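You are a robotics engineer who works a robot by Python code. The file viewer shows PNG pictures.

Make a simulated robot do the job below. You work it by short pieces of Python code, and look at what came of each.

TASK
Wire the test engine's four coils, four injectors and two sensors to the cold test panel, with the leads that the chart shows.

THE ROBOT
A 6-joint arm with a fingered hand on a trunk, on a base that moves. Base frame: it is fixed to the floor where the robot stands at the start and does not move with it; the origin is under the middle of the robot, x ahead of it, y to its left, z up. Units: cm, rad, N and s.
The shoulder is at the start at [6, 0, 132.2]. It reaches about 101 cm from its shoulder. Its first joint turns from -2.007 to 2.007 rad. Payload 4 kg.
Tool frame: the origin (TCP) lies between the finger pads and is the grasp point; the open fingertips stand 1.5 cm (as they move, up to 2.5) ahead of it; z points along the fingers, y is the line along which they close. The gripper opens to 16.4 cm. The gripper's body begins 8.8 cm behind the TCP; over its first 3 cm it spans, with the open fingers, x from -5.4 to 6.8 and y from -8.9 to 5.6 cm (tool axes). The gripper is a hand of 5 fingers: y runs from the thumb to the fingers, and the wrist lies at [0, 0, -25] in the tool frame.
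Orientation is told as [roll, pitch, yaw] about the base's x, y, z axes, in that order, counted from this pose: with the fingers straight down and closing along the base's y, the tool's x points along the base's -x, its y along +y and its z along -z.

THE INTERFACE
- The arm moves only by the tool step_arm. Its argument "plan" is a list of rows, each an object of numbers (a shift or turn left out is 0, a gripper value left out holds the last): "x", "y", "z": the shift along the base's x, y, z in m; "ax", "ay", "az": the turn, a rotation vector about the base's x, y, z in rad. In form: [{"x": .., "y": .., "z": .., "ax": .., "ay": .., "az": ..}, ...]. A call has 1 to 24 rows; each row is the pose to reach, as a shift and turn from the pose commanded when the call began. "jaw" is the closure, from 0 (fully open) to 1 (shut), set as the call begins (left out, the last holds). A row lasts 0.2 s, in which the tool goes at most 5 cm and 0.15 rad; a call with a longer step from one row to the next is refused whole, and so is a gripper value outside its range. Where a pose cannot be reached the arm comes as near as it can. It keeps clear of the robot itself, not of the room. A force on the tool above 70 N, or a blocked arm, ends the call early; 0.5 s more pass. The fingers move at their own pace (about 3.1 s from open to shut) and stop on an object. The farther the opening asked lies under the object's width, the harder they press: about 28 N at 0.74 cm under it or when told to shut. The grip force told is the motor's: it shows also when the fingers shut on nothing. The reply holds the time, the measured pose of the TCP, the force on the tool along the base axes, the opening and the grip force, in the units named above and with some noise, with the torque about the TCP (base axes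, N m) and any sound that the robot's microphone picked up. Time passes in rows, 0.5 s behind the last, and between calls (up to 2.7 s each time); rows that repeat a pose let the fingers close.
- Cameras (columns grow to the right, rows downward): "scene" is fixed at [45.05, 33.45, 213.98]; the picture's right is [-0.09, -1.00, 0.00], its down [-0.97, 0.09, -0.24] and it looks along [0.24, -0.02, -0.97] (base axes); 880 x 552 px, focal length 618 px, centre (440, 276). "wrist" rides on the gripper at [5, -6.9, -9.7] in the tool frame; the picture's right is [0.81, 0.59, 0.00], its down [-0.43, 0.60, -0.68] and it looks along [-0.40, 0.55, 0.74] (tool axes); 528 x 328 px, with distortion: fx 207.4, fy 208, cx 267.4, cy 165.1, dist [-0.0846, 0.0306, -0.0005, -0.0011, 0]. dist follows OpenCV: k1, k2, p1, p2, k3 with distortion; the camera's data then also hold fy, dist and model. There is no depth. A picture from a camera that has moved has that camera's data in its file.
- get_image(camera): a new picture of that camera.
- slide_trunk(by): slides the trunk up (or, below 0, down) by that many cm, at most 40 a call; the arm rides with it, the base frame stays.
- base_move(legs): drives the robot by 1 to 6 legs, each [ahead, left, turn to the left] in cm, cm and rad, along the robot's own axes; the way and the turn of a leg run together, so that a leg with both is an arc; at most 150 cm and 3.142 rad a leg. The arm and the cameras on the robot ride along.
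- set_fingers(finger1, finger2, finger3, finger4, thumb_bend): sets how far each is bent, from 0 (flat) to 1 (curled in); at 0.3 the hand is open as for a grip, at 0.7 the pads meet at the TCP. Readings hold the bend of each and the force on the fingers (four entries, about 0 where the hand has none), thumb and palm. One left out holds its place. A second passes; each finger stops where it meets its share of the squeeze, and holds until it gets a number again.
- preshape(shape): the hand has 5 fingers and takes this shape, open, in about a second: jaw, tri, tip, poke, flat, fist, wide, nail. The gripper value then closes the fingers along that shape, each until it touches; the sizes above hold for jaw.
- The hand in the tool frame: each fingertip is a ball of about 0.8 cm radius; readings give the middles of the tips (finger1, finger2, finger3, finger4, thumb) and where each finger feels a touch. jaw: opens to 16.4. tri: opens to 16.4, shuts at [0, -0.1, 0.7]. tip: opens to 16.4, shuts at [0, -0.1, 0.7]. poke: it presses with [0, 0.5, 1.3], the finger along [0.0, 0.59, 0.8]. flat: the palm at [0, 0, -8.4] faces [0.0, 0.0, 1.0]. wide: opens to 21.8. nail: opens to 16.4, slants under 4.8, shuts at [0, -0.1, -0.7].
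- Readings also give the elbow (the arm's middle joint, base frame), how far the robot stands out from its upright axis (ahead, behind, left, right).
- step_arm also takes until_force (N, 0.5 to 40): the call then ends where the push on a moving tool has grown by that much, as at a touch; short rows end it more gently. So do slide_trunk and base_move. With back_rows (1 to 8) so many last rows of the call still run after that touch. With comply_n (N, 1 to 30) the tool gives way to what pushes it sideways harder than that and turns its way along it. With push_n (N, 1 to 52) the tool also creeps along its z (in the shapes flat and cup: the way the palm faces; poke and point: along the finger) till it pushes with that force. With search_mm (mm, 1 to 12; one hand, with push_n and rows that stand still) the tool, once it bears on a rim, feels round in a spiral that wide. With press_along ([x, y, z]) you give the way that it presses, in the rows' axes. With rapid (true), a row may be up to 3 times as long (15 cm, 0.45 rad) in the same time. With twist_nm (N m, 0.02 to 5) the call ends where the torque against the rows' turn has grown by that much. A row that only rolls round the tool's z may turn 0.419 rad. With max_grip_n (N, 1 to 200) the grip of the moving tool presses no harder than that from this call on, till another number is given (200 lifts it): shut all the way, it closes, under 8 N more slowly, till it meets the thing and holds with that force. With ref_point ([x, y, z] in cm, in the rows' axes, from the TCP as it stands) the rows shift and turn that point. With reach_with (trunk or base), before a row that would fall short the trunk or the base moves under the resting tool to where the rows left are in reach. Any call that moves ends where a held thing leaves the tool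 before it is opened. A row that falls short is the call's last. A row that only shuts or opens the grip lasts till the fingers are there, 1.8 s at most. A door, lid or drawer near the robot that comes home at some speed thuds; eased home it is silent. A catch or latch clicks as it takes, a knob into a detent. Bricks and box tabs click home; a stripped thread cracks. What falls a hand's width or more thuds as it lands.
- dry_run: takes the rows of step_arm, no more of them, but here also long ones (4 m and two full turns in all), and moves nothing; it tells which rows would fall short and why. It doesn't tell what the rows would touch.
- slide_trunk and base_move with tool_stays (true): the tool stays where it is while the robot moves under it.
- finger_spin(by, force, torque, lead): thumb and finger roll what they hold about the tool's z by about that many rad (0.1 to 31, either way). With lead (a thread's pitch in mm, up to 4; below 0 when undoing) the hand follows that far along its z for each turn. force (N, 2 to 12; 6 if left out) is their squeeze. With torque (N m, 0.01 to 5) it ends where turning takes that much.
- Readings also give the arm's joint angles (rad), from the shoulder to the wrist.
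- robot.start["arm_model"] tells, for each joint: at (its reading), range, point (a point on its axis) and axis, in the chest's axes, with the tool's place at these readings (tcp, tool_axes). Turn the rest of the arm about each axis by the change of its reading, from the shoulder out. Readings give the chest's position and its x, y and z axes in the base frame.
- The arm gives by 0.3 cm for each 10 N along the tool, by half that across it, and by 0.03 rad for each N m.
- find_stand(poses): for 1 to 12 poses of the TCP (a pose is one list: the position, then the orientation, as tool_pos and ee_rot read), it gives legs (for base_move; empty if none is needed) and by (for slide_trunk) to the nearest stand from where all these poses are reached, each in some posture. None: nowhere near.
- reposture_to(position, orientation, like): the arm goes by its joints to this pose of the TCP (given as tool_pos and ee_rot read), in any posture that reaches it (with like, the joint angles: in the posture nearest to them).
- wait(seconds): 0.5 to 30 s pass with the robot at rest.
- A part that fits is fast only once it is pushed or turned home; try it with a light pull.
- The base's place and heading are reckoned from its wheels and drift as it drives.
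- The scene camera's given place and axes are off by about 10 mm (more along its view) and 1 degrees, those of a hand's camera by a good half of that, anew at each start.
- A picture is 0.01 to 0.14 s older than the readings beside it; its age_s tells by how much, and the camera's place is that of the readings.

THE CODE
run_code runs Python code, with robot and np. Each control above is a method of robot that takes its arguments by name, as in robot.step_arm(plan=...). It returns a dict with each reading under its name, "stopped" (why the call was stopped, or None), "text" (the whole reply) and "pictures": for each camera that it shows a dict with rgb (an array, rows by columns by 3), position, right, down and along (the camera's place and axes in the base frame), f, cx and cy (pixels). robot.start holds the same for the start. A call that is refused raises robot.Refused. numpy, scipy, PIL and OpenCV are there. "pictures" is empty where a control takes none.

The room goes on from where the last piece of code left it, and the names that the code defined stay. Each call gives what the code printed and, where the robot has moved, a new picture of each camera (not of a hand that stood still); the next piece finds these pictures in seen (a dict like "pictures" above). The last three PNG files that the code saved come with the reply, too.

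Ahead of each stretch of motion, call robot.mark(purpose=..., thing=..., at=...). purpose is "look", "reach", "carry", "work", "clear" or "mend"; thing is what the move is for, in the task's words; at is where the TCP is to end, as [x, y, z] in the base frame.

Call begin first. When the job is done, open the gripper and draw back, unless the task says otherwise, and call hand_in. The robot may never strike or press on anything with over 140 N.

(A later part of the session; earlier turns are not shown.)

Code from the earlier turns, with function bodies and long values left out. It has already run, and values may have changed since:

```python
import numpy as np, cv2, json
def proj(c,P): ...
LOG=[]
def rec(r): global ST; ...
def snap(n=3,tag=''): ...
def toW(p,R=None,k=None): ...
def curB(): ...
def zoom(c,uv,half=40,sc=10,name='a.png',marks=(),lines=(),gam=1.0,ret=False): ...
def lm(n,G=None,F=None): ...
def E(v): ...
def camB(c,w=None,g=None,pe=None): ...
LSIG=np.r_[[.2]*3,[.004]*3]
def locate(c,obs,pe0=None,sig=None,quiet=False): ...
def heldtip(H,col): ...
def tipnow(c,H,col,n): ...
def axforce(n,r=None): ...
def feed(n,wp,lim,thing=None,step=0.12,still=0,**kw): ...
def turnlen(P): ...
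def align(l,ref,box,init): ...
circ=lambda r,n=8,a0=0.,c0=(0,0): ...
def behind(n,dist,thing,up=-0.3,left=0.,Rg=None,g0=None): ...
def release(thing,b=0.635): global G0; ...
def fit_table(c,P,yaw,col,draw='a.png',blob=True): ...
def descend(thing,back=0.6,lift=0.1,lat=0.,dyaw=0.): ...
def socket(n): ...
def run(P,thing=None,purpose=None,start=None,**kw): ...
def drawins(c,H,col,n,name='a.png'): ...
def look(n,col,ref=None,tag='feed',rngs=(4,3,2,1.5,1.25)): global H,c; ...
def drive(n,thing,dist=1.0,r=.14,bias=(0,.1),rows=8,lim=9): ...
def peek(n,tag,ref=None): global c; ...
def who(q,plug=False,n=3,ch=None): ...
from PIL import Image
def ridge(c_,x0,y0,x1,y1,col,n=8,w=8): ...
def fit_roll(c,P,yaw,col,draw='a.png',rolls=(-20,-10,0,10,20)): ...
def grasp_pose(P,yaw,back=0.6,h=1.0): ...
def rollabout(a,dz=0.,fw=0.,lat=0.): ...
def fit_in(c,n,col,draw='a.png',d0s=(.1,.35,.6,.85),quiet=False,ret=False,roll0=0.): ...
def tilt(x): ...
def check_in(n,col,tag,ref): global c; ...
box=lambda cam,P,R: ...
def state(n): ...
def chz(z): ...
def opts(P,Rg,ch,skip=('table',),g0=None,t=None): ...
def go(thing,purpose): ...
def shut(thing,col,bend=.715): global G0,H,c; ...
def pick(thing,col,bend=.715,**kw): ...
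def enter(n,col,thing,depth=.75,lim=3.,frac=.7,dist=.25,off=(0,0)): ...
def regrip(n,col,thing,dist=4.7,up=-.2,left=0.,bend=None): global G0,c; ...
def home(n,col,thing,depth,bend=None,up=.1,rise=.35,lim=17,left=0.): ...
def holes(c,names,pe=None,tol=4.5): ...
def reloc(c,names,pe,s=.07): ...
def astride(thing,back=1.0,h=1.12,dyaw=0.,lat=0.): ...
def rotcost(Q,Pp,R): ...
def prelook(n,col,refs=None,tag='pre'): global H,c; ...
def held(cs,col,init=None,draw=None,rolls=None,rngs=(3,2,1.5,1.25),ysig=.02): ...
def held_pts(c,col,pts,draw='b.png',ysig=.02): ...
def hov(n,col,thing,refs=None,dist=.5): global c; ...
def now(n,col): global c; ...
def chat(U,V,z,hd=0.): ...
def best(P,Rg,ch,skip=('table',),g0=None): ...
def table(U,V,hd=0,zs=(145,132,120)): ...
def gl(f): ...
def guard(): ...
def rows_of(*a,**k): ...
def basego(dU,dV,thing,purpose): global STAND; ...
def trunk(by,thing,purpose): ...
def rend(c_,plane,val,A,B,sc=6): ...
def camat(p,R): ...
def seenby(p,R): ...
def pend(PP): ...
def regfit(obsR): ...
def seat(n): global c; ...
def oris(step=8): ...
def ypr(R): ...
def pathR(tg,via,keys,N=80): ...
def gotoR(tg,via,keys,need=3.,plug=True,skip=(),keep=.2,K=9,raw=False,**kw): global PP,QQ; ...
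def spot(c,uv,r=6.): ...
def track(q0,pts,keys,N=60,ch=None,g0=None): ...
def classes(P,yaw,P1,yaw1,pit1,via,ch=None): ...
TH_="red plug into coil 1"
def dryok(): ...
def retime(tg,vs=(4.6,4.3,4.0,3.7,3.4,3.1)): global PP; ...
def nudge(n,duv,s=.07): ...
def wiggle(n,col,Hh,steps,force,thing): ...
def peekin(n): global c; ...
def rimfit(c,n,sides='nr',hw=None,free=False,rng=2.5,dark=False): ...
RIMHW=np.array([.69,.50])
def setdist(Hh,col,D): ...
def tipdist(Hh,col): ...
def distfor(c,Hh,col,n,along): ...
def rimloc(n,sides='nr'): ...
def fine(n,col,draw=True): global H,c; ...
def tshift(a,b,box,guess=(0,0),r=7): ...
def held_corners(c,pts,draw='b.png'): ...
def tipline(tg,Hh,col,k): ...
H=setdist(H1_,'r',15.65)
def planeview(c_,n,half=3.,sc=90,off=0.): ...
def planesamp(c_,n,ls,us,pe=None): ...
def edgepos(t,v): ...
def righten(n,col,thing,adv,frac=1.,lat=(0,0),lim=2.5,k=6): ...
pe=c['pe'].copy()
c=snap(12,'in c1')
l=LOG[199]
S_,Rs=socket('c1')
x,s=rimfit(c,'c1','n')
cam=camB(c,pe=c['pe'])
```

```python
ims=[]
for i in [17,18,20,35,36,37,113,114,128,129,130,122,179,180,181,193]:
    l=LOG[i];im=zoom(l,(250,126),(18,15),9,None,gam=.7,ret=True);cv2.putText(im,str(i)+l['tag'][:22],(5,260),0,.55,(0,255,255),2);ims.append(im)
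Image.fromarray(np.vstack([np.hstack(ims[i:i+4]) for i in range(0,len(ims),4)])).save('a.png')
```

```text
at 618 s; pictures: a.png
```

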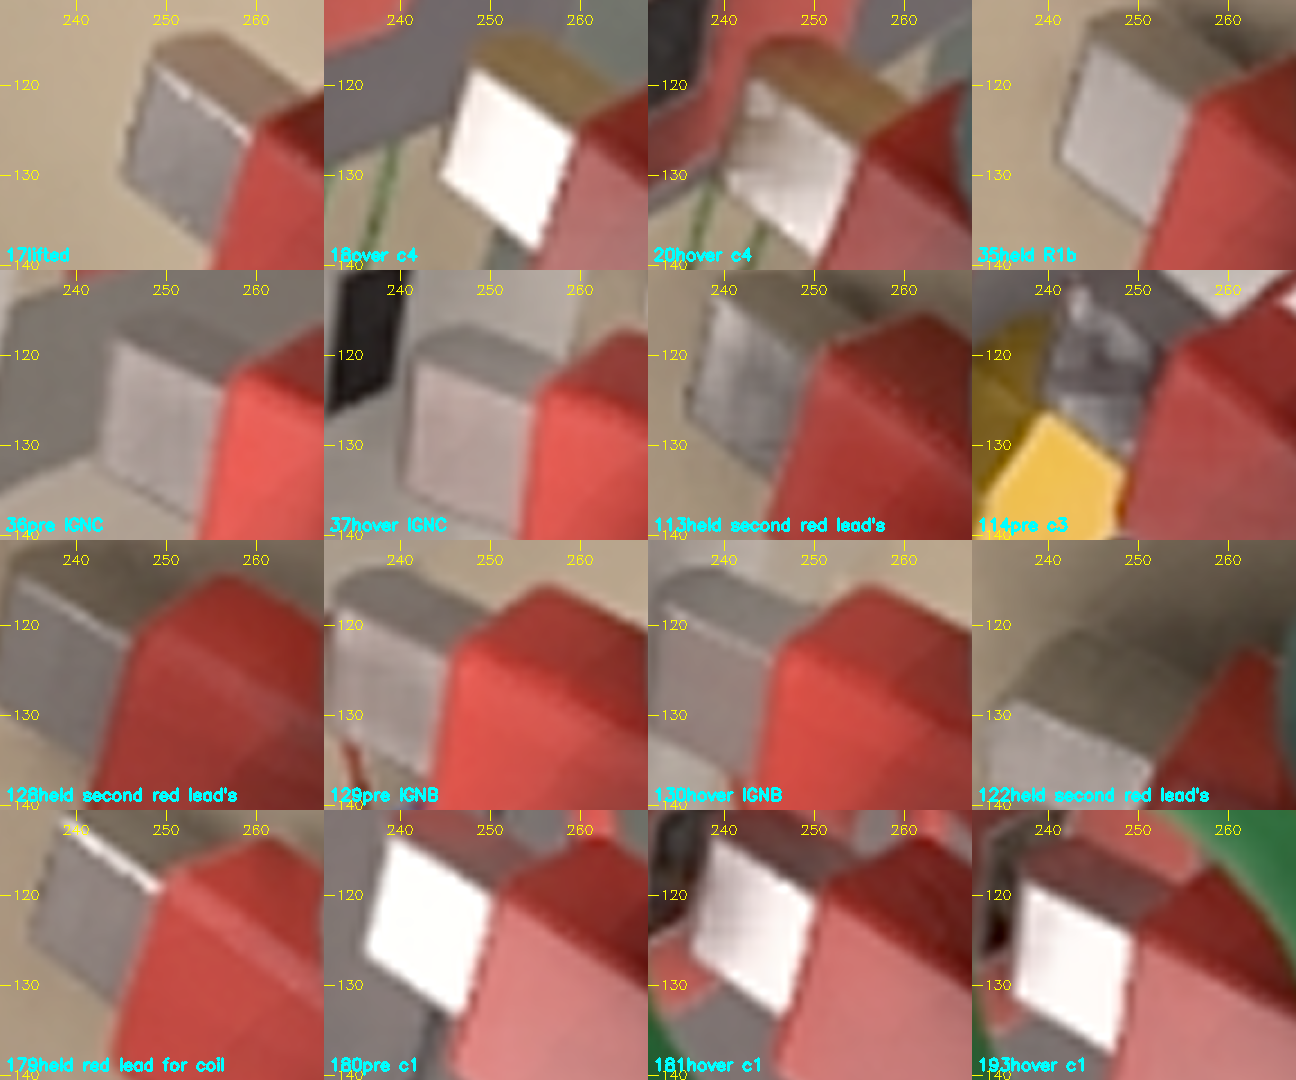

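```python
for i,n in [(21,'c4'),(22,'c4'),(23,'c4'),(24,'c4'),(38,'pIGNC'),(39,'pIGNC'),(40,'pIGNC'),(41,'pIGNC'),(42,'pIGNC'),(43,'pIGNC'),(44,'pIGNC'),(116,'c3'),(117,'c3'),(118,'c3'),(131,'pIGNB'),(132,'pIGNB'),(133,'pIGNB'),(182,'c1'),(184,'c1'),(188,'c1'),(189,'c1'),(191,'c1'),(192,'c1'),(195,'c1'),(196,'c1'),(197,'c1'),(201,'c1')]:
    l=LOG[i]
    try: x=fit_in(l,n,'r',draw=None,quiet=True,d0s=(0,.3,.6))
    except Exception as ex: print(i,ex);continue
    print(i,l['tag'],'depth %.2f'%x[0],'rpy',np.degrees(x[1:4]).round(1),'off',x[4:].round(2),'F',np.round(l['st']['wrist_force'],1),l['st']['finger forces'][0:3:2])
```

```text
21 touch c4 depth 0.13 rpy [ 1.4 -5.5 -3.5] off [-0.01 -0.01] F [-0.5  0.7  0.6] [5.4, 4.9]
22 push c4 depth 0.14 rpy [-0.2 -3.9 -4.1] off [-0.01 -0.  ] F [-0.7 -0.8  1.9] [5.0, 4.9]
23 search c4 depth 0.73 rpy [-7.3 -3.1 -5. ] off [-0.01 -0.01] F [1.4 0.4 1.1] [5.4, 4.8]
24 push2 c4 depth 0.62 rpy [-4.8  0.4  1.1] off [-0.  0.] F [-1.3 -0.6  5.9] [6.0, 5.9]
38 mouth IGNC depth -0.19 rpy [-4.6 -3.4  0.5] off [0.03 0.01] F [-1.  -1.2  0.2] [6.2, 5.4]
39 feed IGNC depth 0.11 rpy [ -1.4 -11.9   2.3] off [ 0.01 -0.01] F [-2.2 -1.1  0.3] [6.3, 5.8]
40 feed IGNC depth 0.09 rpy [ 9.8 -7.4 -4.1] off [-0.01 -0.  ] F [-1.4  0.  -0.1] [5.7, 5.7]
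41 mouth IGNC depth 0.02 rpy [ -1.2 -10.6  -0.9] off [0.03 0.03] F [-0.3 -0.9  0. ] [5.7, 5.1]
42 feed pIGNC depth 0.25 rpy [ -1.  -11.7   0.4] off [-0.02 -0.02] F [-1.3 -1.4 -0.8] [5.9, 5.1]
43 press pIGNC depth 0.30 rpy [ 1.2 -6.1  0.9] off [ 0.01 -0.  ] F [-2.2 -3.  -0.5] [6.4, 5.1]
44 press pIGNC depth 0.57 rpy [-0.5 -5.4  4.2] off [-0.02 -0.02] F [-2.1 -1.  -1.5] [5.9, 5.9]
116 enter c3 depth 0.54 rpy [ 1.1 -9.6 -8.8] off [-0. -0.] F [ 0.3 -0.2  0.7] [5.7, 5.8]
117 press c3 depth 0.63 rpy [ 1.5  2.3 -3.6] off [0.06 0.03] F [-0.5  0.1  3.1] [6.4, 6.5]
118 feed c3 depth 0.89 rpy [-2.2 -4.1 -1.6] off [0.03 0.01] F [-0.7 -1.6  3.9] [5.8, 6.3]
131 enter IGNB depth -0.09 rpy [-0.6 -0.1  0.6] off [0.04 0.02] F [-2.7 -0.4 -0.2] [5.5, 5.2]
132 enter IGNB 2 depth 0.43 rpy [-0.3 -5.   0.8] off [0.04 0.03] F [-1.5 -0.5 -0.1] [5.4, 5.3]
133 feed IGNB depth 0.69 rpy [ 0.1 -4.4  1.1] off [0.02 0.01] F [-6.1 -3.4  0.7] [6.4, 6.2]
182 in c1 depth 0.21 rpy [-2.6 -8.5 -4. ] off [0.01 0.  ] F [-0.6  0.   1.5] [5.5, 5.3]
184 in c1 depth 0.28 rpy [-3.6 -8.2 -5.3] off [-0. -0.] F [ 0.4 -0.3  1.7] [5.1, 5.2]
188 in c1 depth 0.27 rpy [-0.9 -7.1 -4.2] off [-0.03 -0.02] F [ 1.  -0.3  2.3] [5.4, 5.4]
189 in c1 depth 0.29 rpy [ 0.7 -9.  -3.1] off [-0.02 -0.02] F [0.3 0.3 1.9] [5.6, 5.6]
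191 in c1 depth 0.21 rpy [-1.9 -7.2 -3.7] off [-0.   -0.01] F [-0.4 -1.1  3.1] [5.1, 5.5]
192 in c1 depth 0.08 rpy [-0.8 -5.   1.8] off [0.03 0.01] F [-1.1 -0.5  3.1] [4.9, 5.5]
195 in c1 depth 0.30 rpy [-2.4 -4.5 -4.7] off [0.01 0.  ] F [ 0.6 -0.4  0.5] [5.4, 5.2]
196 in c1 depth 0.39 rpy [-3.2 -3.6 -4.9] off [0.04 0.03] F [0.1 0.  4.3] [6.3, 5.6]
197 in c1 depth 0.39 rpy [-3.2 -3.2 -5.4] off [0.01 0.01] F [0.9 0.2 4.2] [6.0, 5.2]
201 in c1 depth 0.14 rpy [ 0.1 -9.9 -6.7] off [-0.02 -0.01] F [1.  0.  0.3] [5.2, 5.0]
at 618 s; pictures: none, as the robot has not moved
```

```python
c_a=c
r=feed('c1',[(-.22,.03,0),(-.3,.1,0),(-.3,.17,0)],4,TH_,step=.12,still=1)
pe=c['pe'].copy();c=snap(8,'unload c1');c['pe']=pe
print(tshift(LOG[200],c,(280,140,294,158),(0,0)),tshift(c_a,c,(280,140,294,158),(0,0)))
Image.fromarray(np.hstack([zoom(l,(252,128),(20,22),16,None,gam=.7,ret=True) for l in (c_a,c)])).save('a.png')
```

```text
moved [-0.26  0.13  0.12] force [ 0.9 -0.3 -0.3] fingers 5.3 4.9 []
(array([0.17, 0.17]), 0.98) (array([-1.83, -0.67]), 0.96)
at 619 s; pictures: scene, wrist, a.png
```

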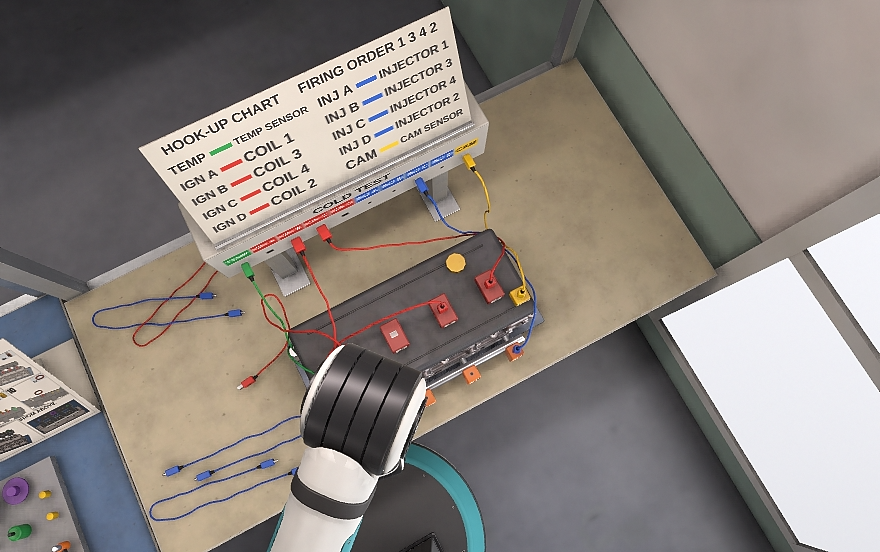

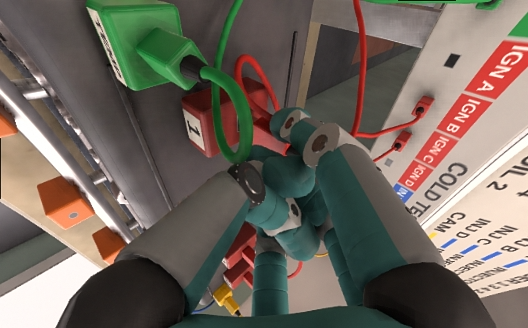

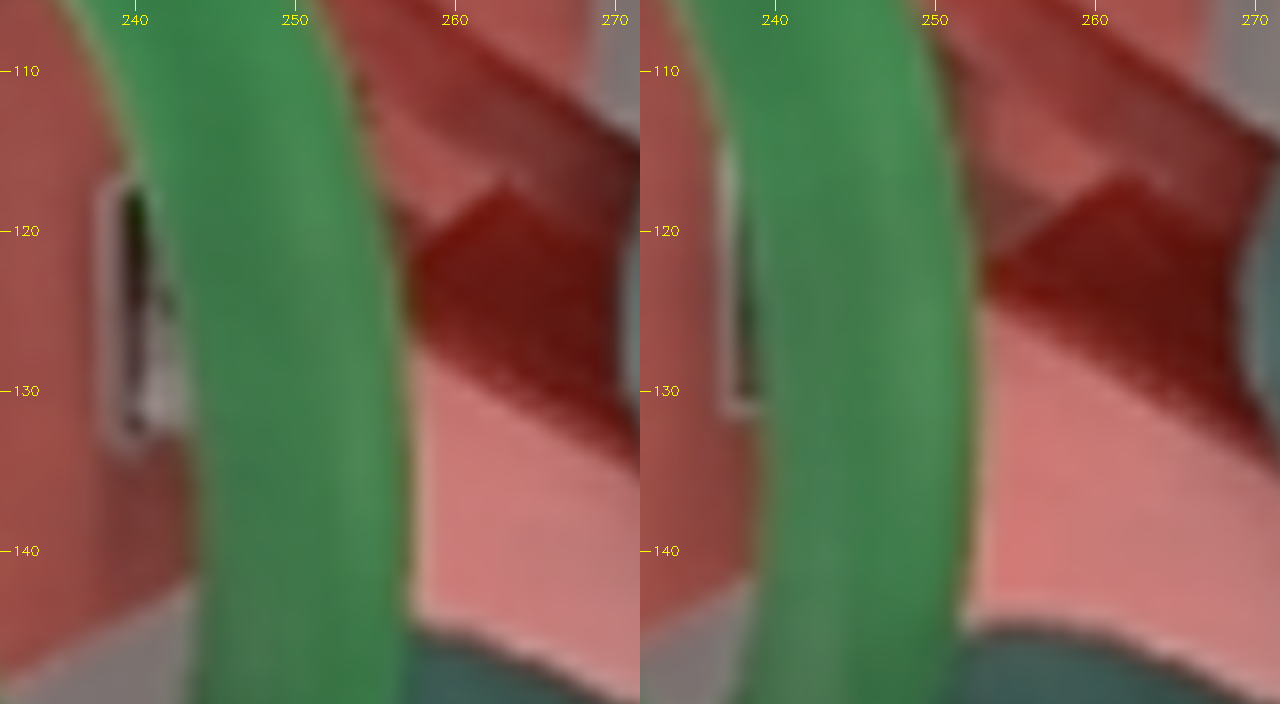

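```python
c_b=c
r=righten('c1','r',TH_,.45,frac=.6,lat=(-.08,.05),lim=4.,k=6)
pe=c['pe'].copy();c=snap(8,'in c1');c['pe']=pe
print(tshift(LOG[200],c,(280,140,294,158),(0,0)));tipnow(c,H,'r','c1')
Image.fromarray(np.hstack([zoom(l,(254,128),(20,22),16,None,gam=.7,ret=True) for l in (c_a,c)])).save('a.png')
```

```text
tip moved [ 0.2  -0.02  0.06] turned 5.1 force [-2.  -0.3 -0.5] fingers [5.5, 5.6] stopped in row 6: the force on the tool 
(array([2.33, 0.83]), 0.94)
tip in socket frame (along,left,up) [ 0.41  0.32 -0.11] roll,pitch,yaw [ 0.2 -3.7 -2.6]
at 621 s; pictures: scene, wrist, a.png
```

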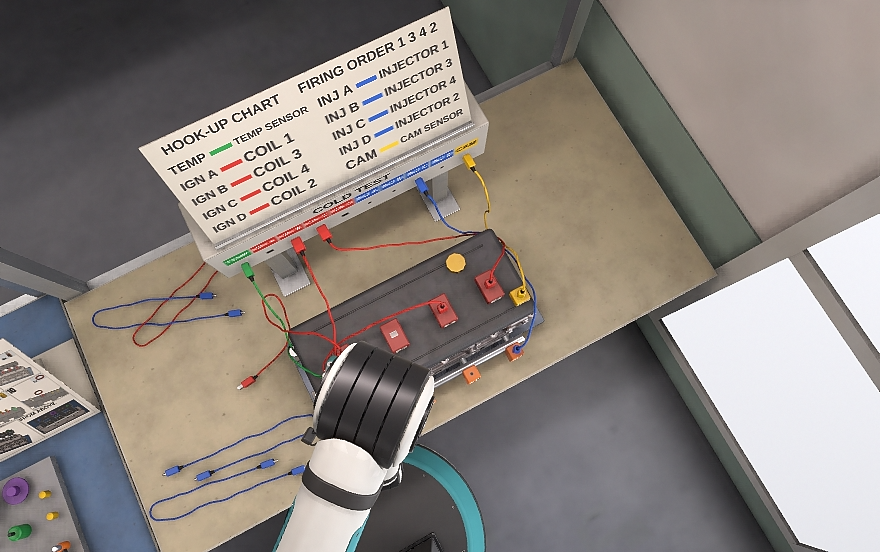

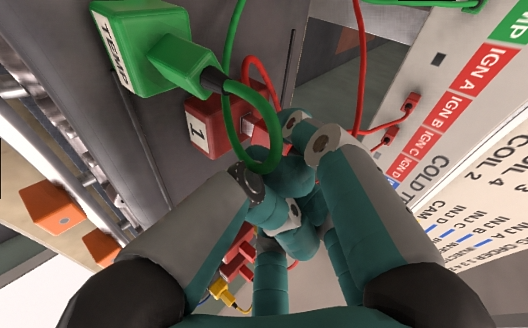

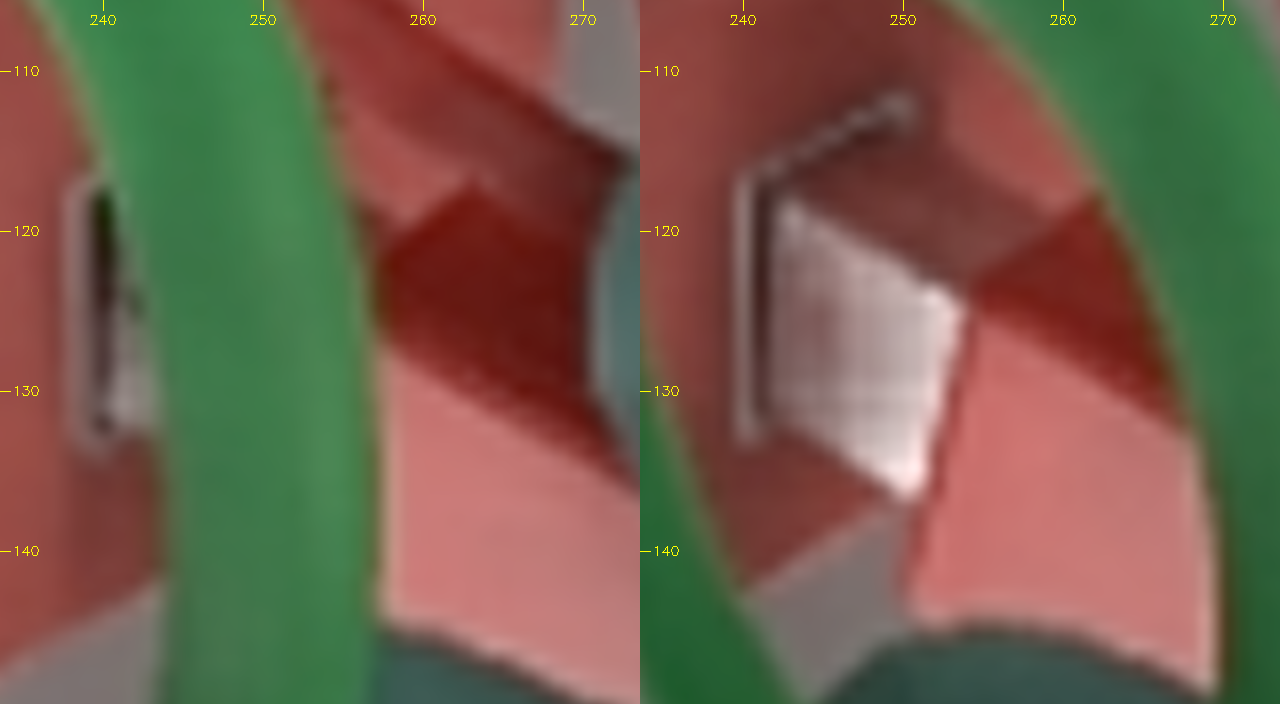

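```python
def rimreg(l,n,sides='nr'):
    x,s=rimfit(l,n,sides,rng=3.5);pe=l.get('pe',np.zeros(6)).copy();locate(l,{n:proj(camB(l,pe=pe),lm(n))+x},pe,sig=np.r_[[.15]*3,LSIG[3:]],quiet=True);return x,s
def pv2(l,n,half=1.2,sc=170):
    S_,Rs=socket(n);cam=camB(l,pe=l.get('pe'));t=(np.arange(int(2*half*sc))/sc-half);Lf,Up=np.meshgrid(t,t);X=S_+Lf[...,None]*Rs[:,1]+Up[...,None]*Rs[:,2]
    uv=proj(cam,X.reshape(-1,3)).reshape(len(t),len(t),2).astype(np.float32);im=cv2.remap(l['rgb'],uv[...,0],uv[...,1],cv2.INTER_CUBIC);im=(255*(im/255.)**.6).astype(np.uint8)
    for a in(-1,1):
        for b in(-1,1): cv2.circle(im,(int((a*.605+half)*sc),int((b*.385+half)*sc)),2,(0,255,255),-1)
    cv2.putText(im,l['tag'][:14],(5,20),0,.55,(0,255,255),2);return im
print(rimreg(c,'c1'))
ims=[pv2(c,'c1')]
for i,n in [(21,'c4'),(22,'c4'),(23,'c4'),(116,'c3'),(117,'c3'),(115,'c3'),(199,'c1'),(193,'c1')]:
    l=dict(LOG[i]);print(i,rimreg(l,n));ims.append(pv2(l,n))
Image.fromarray(np.vstack([np.hstack(ims[i:i+3]) for i in range(0,9,3)])).save('a.png')
```

```text
(array([-0.72,  1.03]), np.float64(0.7577458620071411))
21 (array([0.67, 0.31]), np.float64(0.35623377561569214))
22 (array([0.72, 0.73]), np.float64(0.3353482186794281))
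23 (array([-0.14, -0.58]), np.float64(0.4366414248943329))
116 (array([-0.19,  0.17]), np.float64(0.4583915174007416))
117 (array([-3.76,  0.7 ]), np.float64(0.5452364683151245))
115 (array([0.11, 0.51]), np.float64(0.6900804042816162))
199 (array([-0.  ,  0.02]), np.float64(0.6754633784294128))
193 (array([ 0.  , -0.01]), np.float64(0.5141772031784058))
at 621 s; pictures: a.png
```

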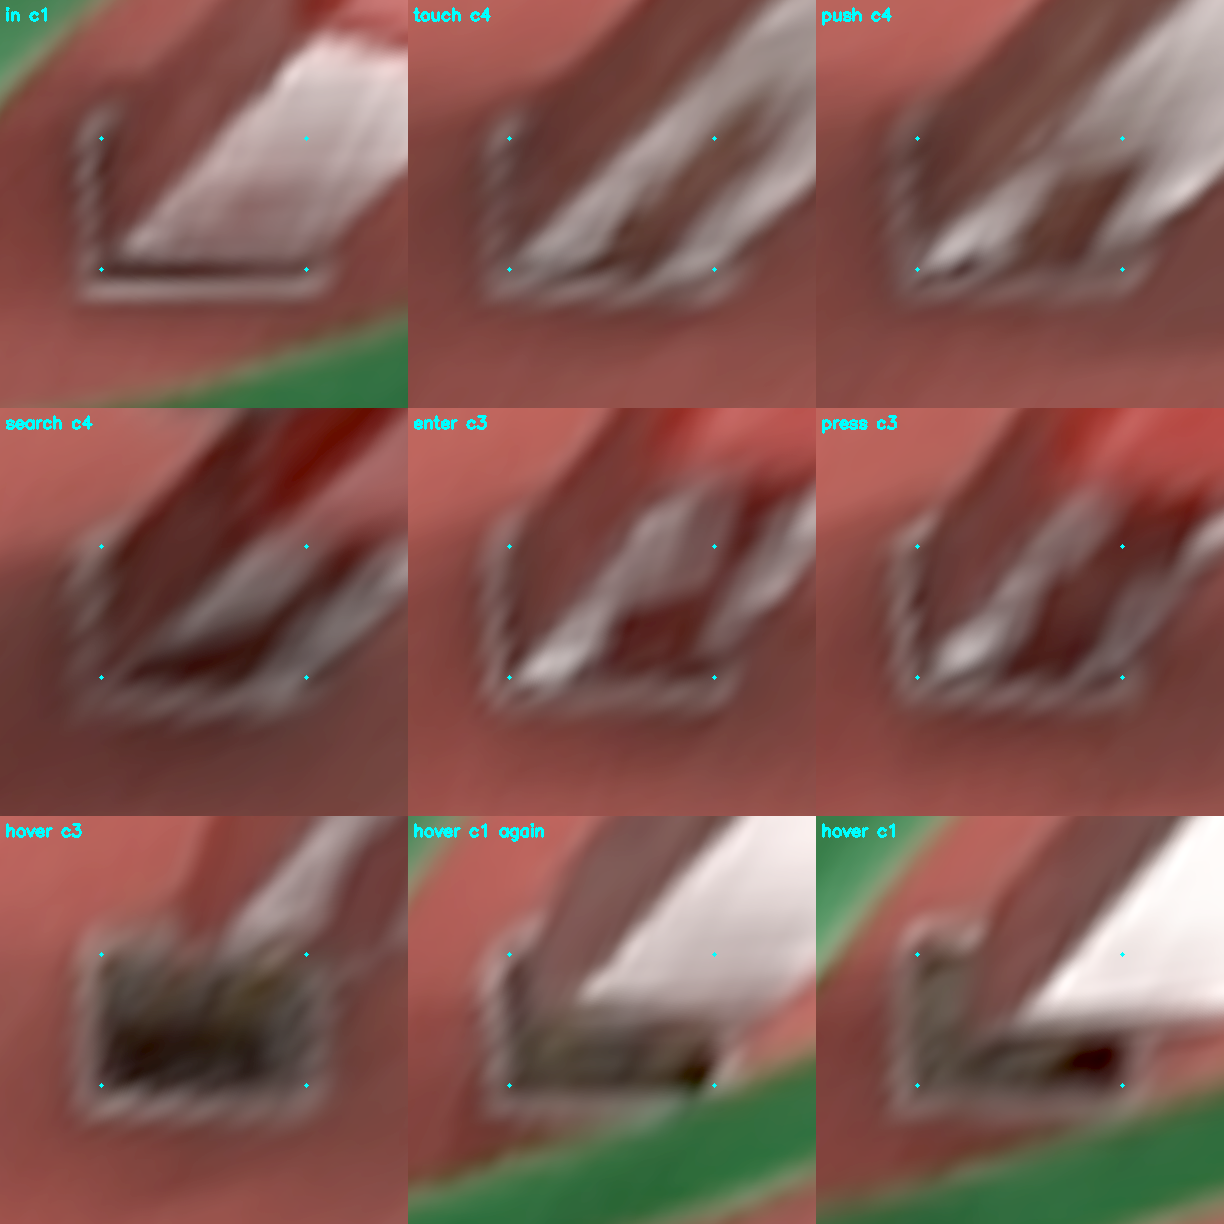

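```python
def drag(n,col,thing,lat,rot=(0,0,0),force=1.,still=(4,4),k=8):
    """lat: (left,up) shift of the hand; rot: degrees (roll,pitch,yaw) about the tip"""
    p0,R0=curB();Rs=socket(n)[1];t=heldtip(H,col)[0];tip=p0+R0@t;dv=toW(Rs[:,0])-toW(np.zeros(3));P=[]
    for u in [0]*still[0]+list(np.arange(1,k+1)/k)+[1]*still[1]:
        R=E(Rs@np.radians(rot)*u)@R0;P.append((tip+Rs@[0,lat[0]*u,lat[1]*u]-R@t,R))
    robot.mark(purpose="work",thing=thing,at=[float(v) for v in toW(P[-1][0]+Rs[:,0]*.3)])
    r=rec(robot.step_arm(plan=rows_of(P,(p0,R0)),push_n=force,press_along=[float(v) for v in dv]))
    print('tip moved',(Rs.T@(curB()[0]+curB()[1]@t-tip)).round(2),'force',axforce(n).round(1),'fingers',r['finger forces'][0:3:2],[l[:100] for l in r['text'].split('\n') if 'stopped' in l or 'heard' in l or 'mean force' in l]);return r
def lookin(n,ref=None,tag='in'):
    global c
    pe=c['pe'].copy();c0=c;c=snap(8,tag+' '+n);c['pe']=pe;print('rim',rimreg(c,n));tipnow(c,H,'r',n)
    if ref is not None: print('tail shift',tshift(ref,c,(280,140,294,158),(0,0)))
    Image.fromarray(np.vstack([np.hstack([zoom(l,(254,128),(20,18),14,None,gam=.7,ret=True) for l in (c0,c)]),np.hstack([pv2(l,n,1.4,200) for l in (c0,c)])])).save('a.png')
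r=drag('c1','r',TH_,(-.4,.28),rot=(0,4,3),force=1.)
lookin('c1',LOG[200])
```

```text
tip moved [-0.01 -0.27  0.22] force [-1.   0.9 -0.4] fingers [5.1, 5.8] ['mean force: [0.78, -0.61, 0.79]']
rim (array([1.11, 0.07]), np.float64(0.3224550187587738))
tip in socket frame (along,left,up) [ 0.41 -0.    0.07] roll,pitch,yaw [ 0.2 -0.2  0.6]
tail shift (array([1.  , 0.33]), 0.95)
at 624 s; pictures: scene, wrist, a.png
```

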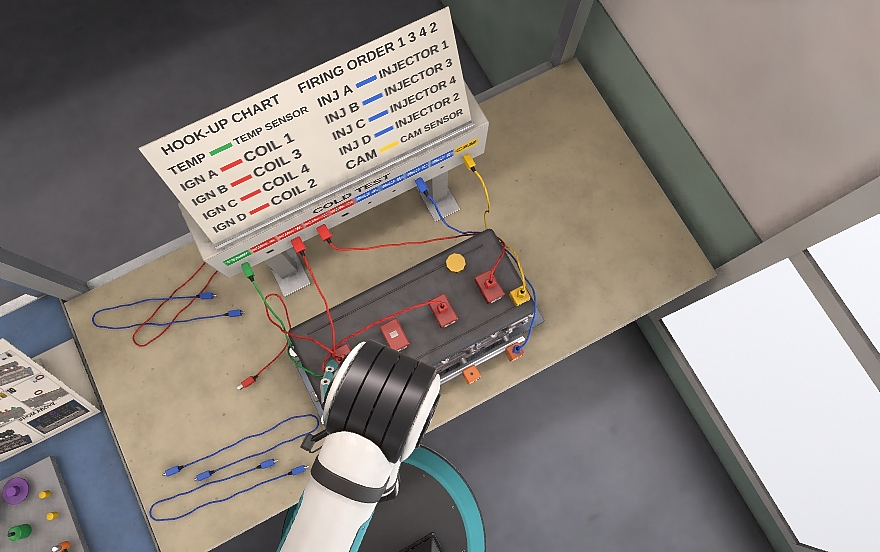

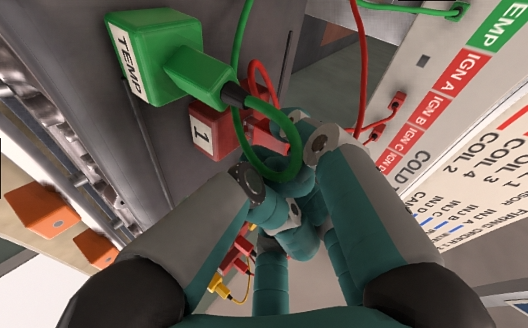

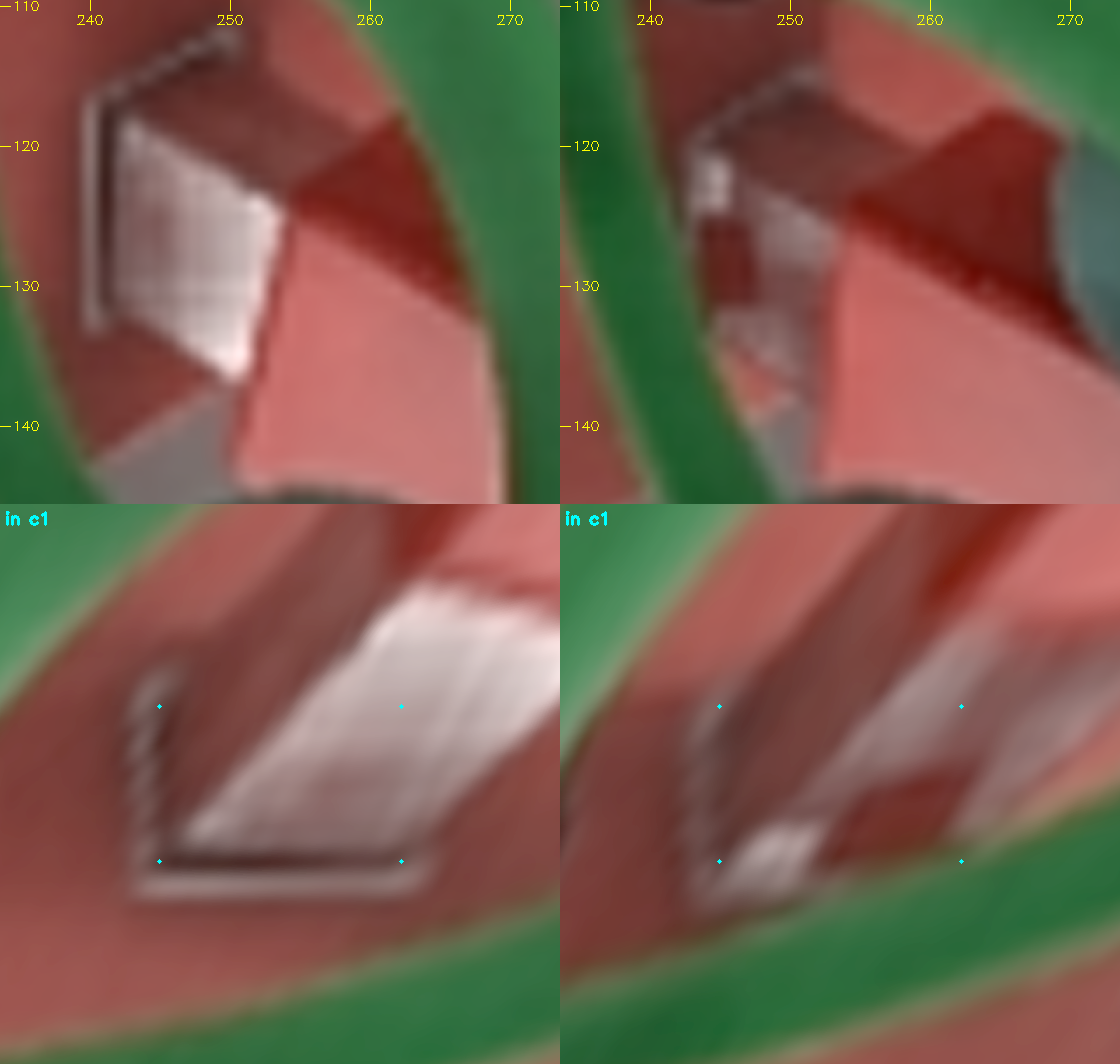

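```python
r=drag('c1','r',TH_,(.08,-.08),force=3.5,still=(1,3),k=4)
lookin('c1',LOG[200]);x=fit_in(c,'c1','r',draw='b.png',d0s=(.2,.5,.8));state('c1')
```

```text
tip moved [0.08 0.06 0.  ] force [-2.3 -1.  -0.2] fingers [5.5, 5.7] ['mean force: [0.06, -0.25, 2.21]']
rim (array([-0.66,  0.86]), np.float64(0.3224654197692871))
tip in socket frame (along,left,up) [0.44 0.   0.07] roll,pitch,yaw [ 0.1 -0.1  0.5]
tail shift (array([1.5 , 0.33]), 0.95)
in c1 depth 0.39 roll,pitch,yaw [-1.8 -5.9 -5.1] off [-0.   -0.01] pinch on plug [-0.74 -0.6   0.85] score 36
touch [[-3.16, -1.2, 0.49], [-2.94, 0.61, 0.61]] hand centre [-2.93 -0.48  0.66]
at 626 s; pictures: scene, wrist, a.png, b.png
```

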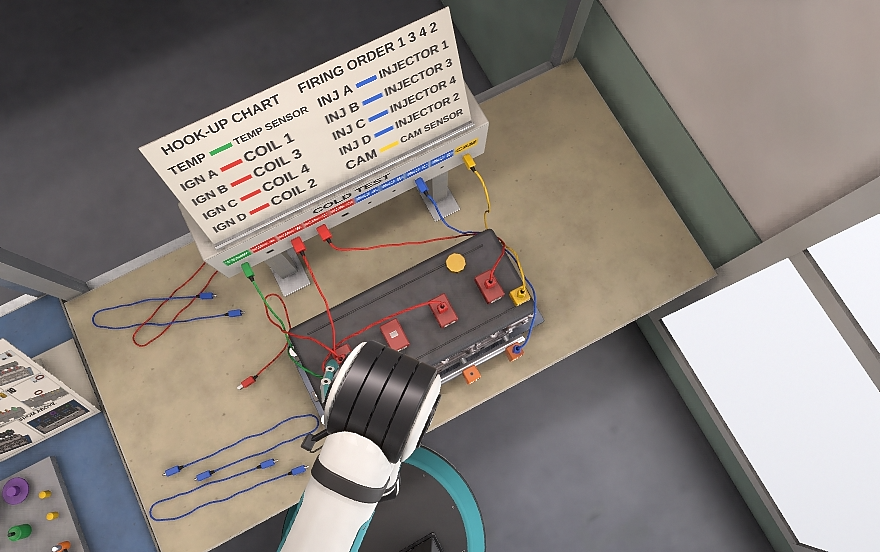

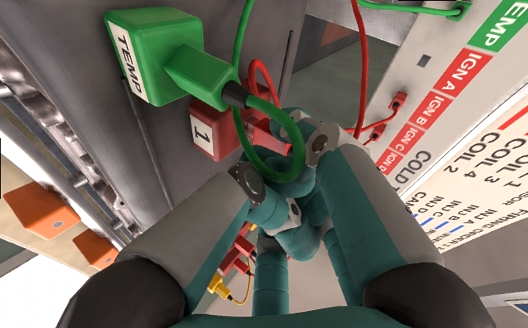

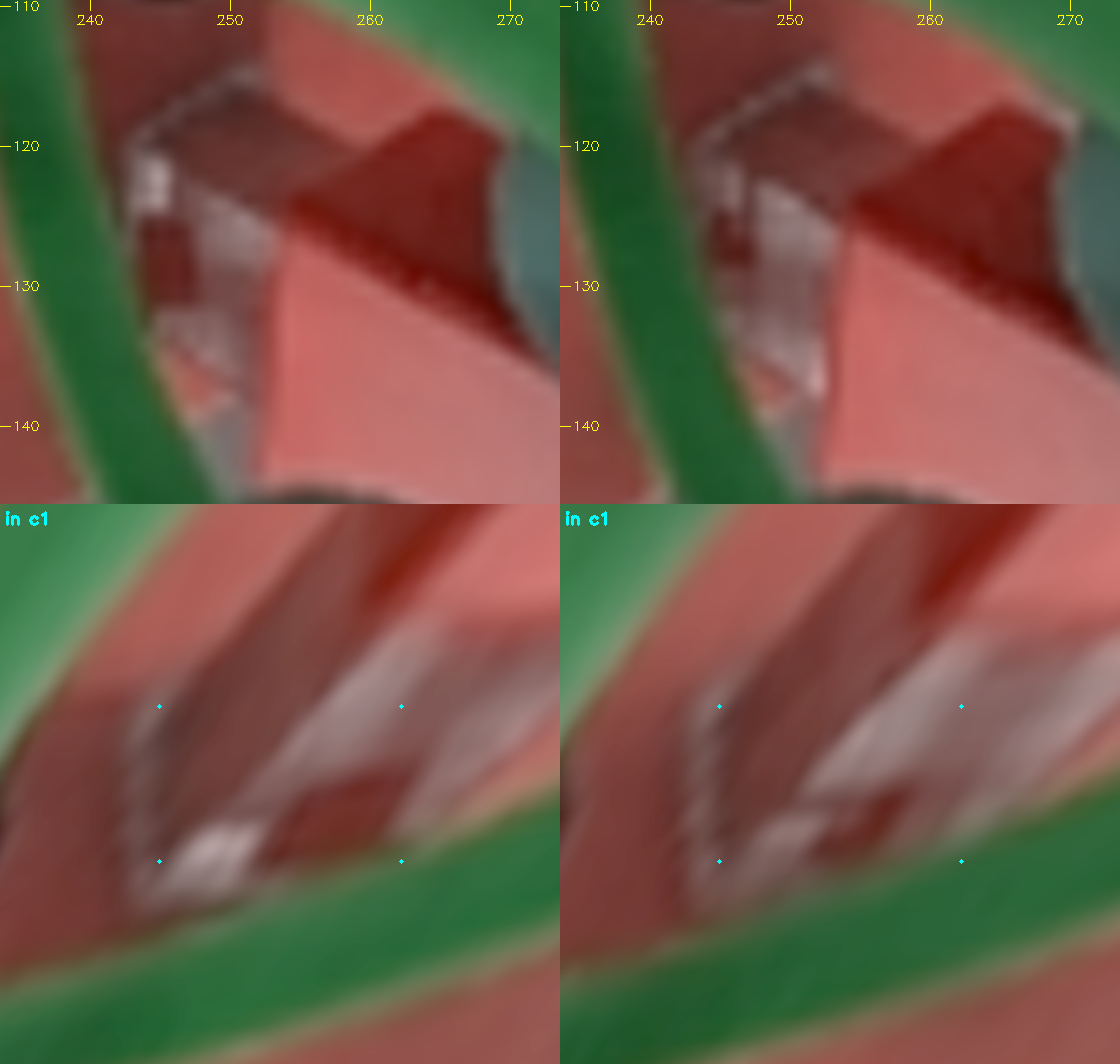

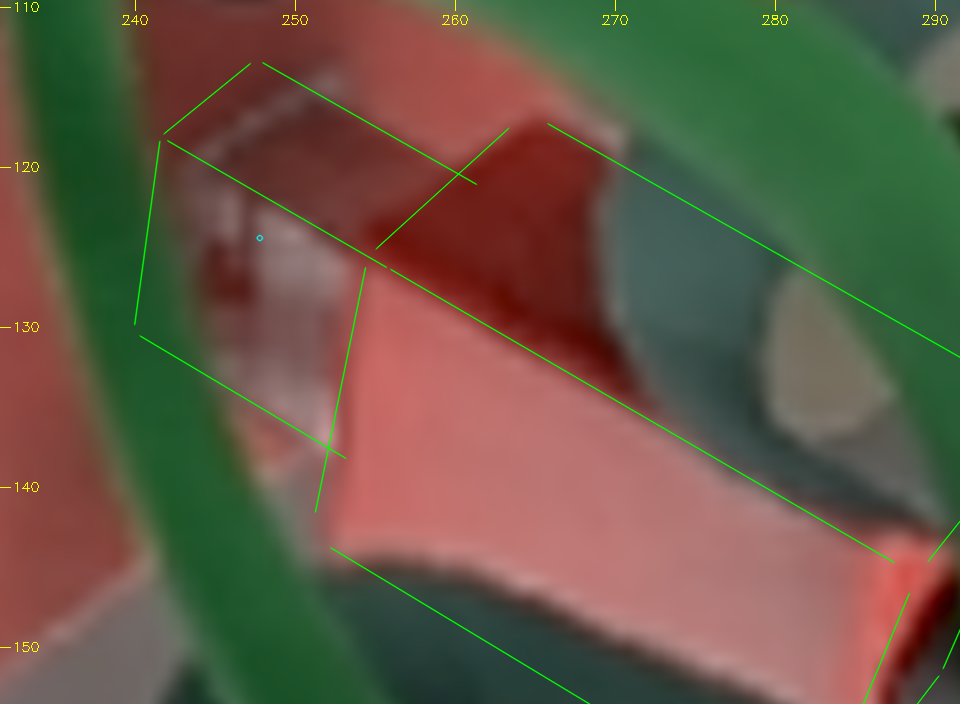

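```python
r=drag('c1','r',TH_,(.12,-.1),force=5.5,still=(2,4),k=5)
lookin('c1',LOG[200]);x=fit_in(c,'c1','r',draw='b.png',d0s=(.2,.5,.8));state('c1')
```

```text
tip moved [ 0.26  0.08 -0.12] force [-3.6 -0.2  0.3] fingers [6.2, 6.1] ['mean force: [-0.59, 0.19, 3.22]']
rim (array([ 1.19, -0.68]), np.float64(0.30511167645454407))
tip in socket frame (along,left,up) [ 0.81  0.19 -0.  ] roll,pitch,yaw [ 0.1 -0.1  0.5]
tail shift (array([2.67, 0.67]), 0.95)
in c1 depth 0.85 roll,pitch,yaw [-3.8  4.8  4.3] off [0.04 0.03] pinch on plug [-1.03  0.11  0.15] score 32
touch [[-2.82, -1.05, 0.35], [-2.67, 0.92, 0.44]] hand centre [-2.57 -0.29  0.59]
at 629 s; pictures: scene, wrist, a.png, b.png
```

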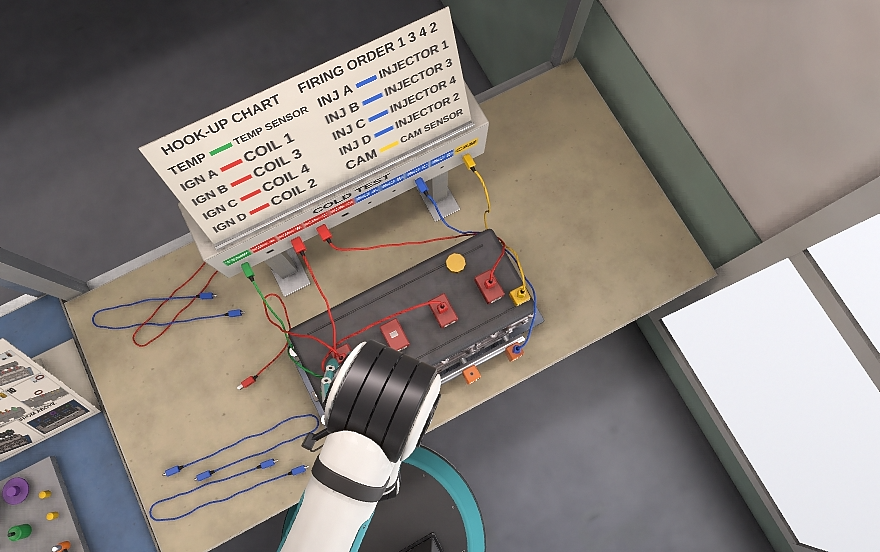

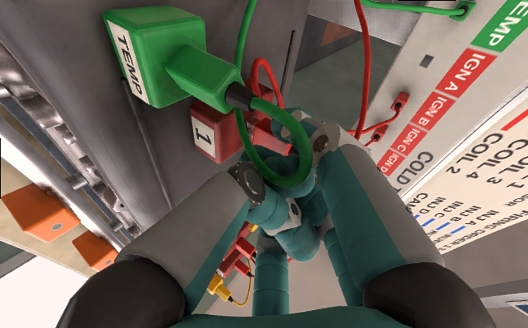

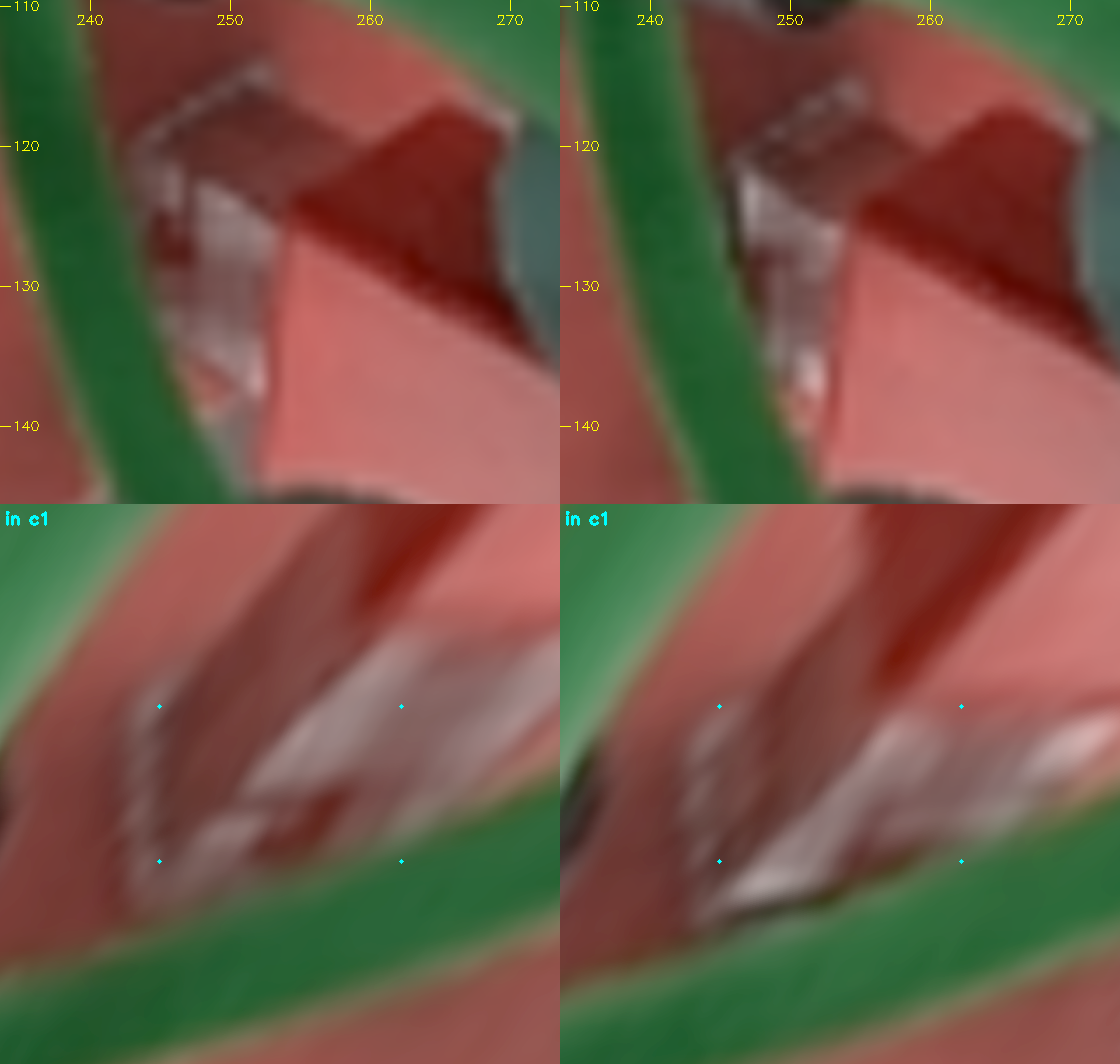

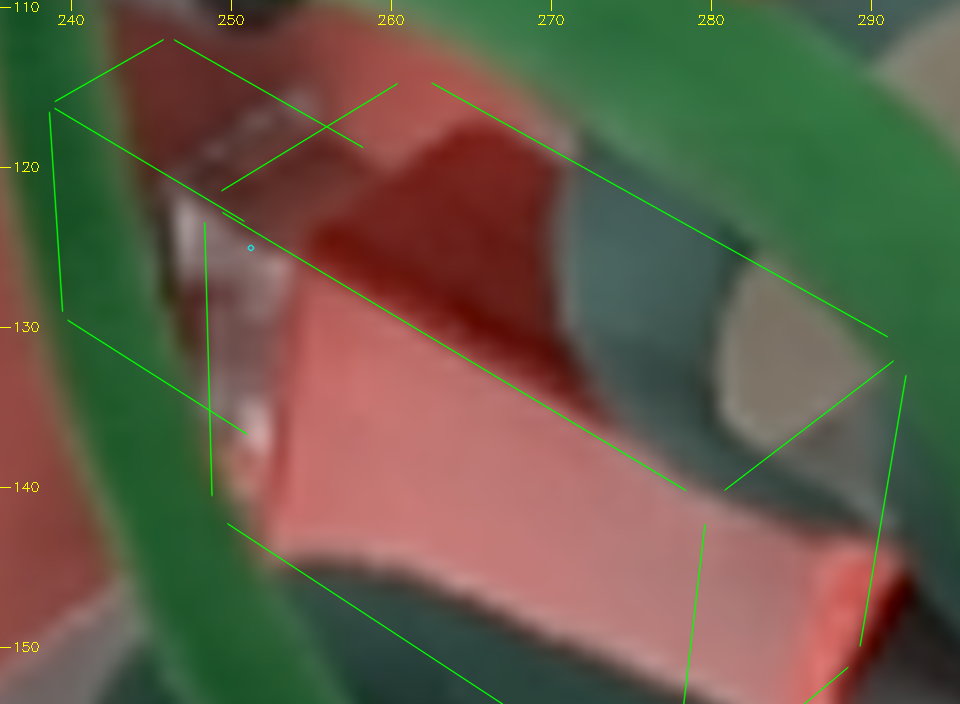

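```python
r=feed('c1',[(.35,0,-.03)],4.,TH_,step=.12)
lookin('c1',LOG[200]);state('c1')
```

```text
moved [ 0.31 -0.17 -0.13] force [-6.3  0.7  0.5] fingers 6.4 6.8 []
rim (array([ 0.96, -1.7 ]), np.float64(0.2356656938791275))
tip in socket frame (along,left,up) [ 1.06  0.11 -0.01] roll,pitch,yaw [ 0.1 -0.   0.6]
tail shift (array([4.33, 1.  ]), 0.93)
touch [[-2.54, -0.99, 0.34], [-2.42, 0.79, 0.48]] hand centre [-2.31 -0.38  0.59]
at 630 s; pictures: scene, wrist, a.png
```

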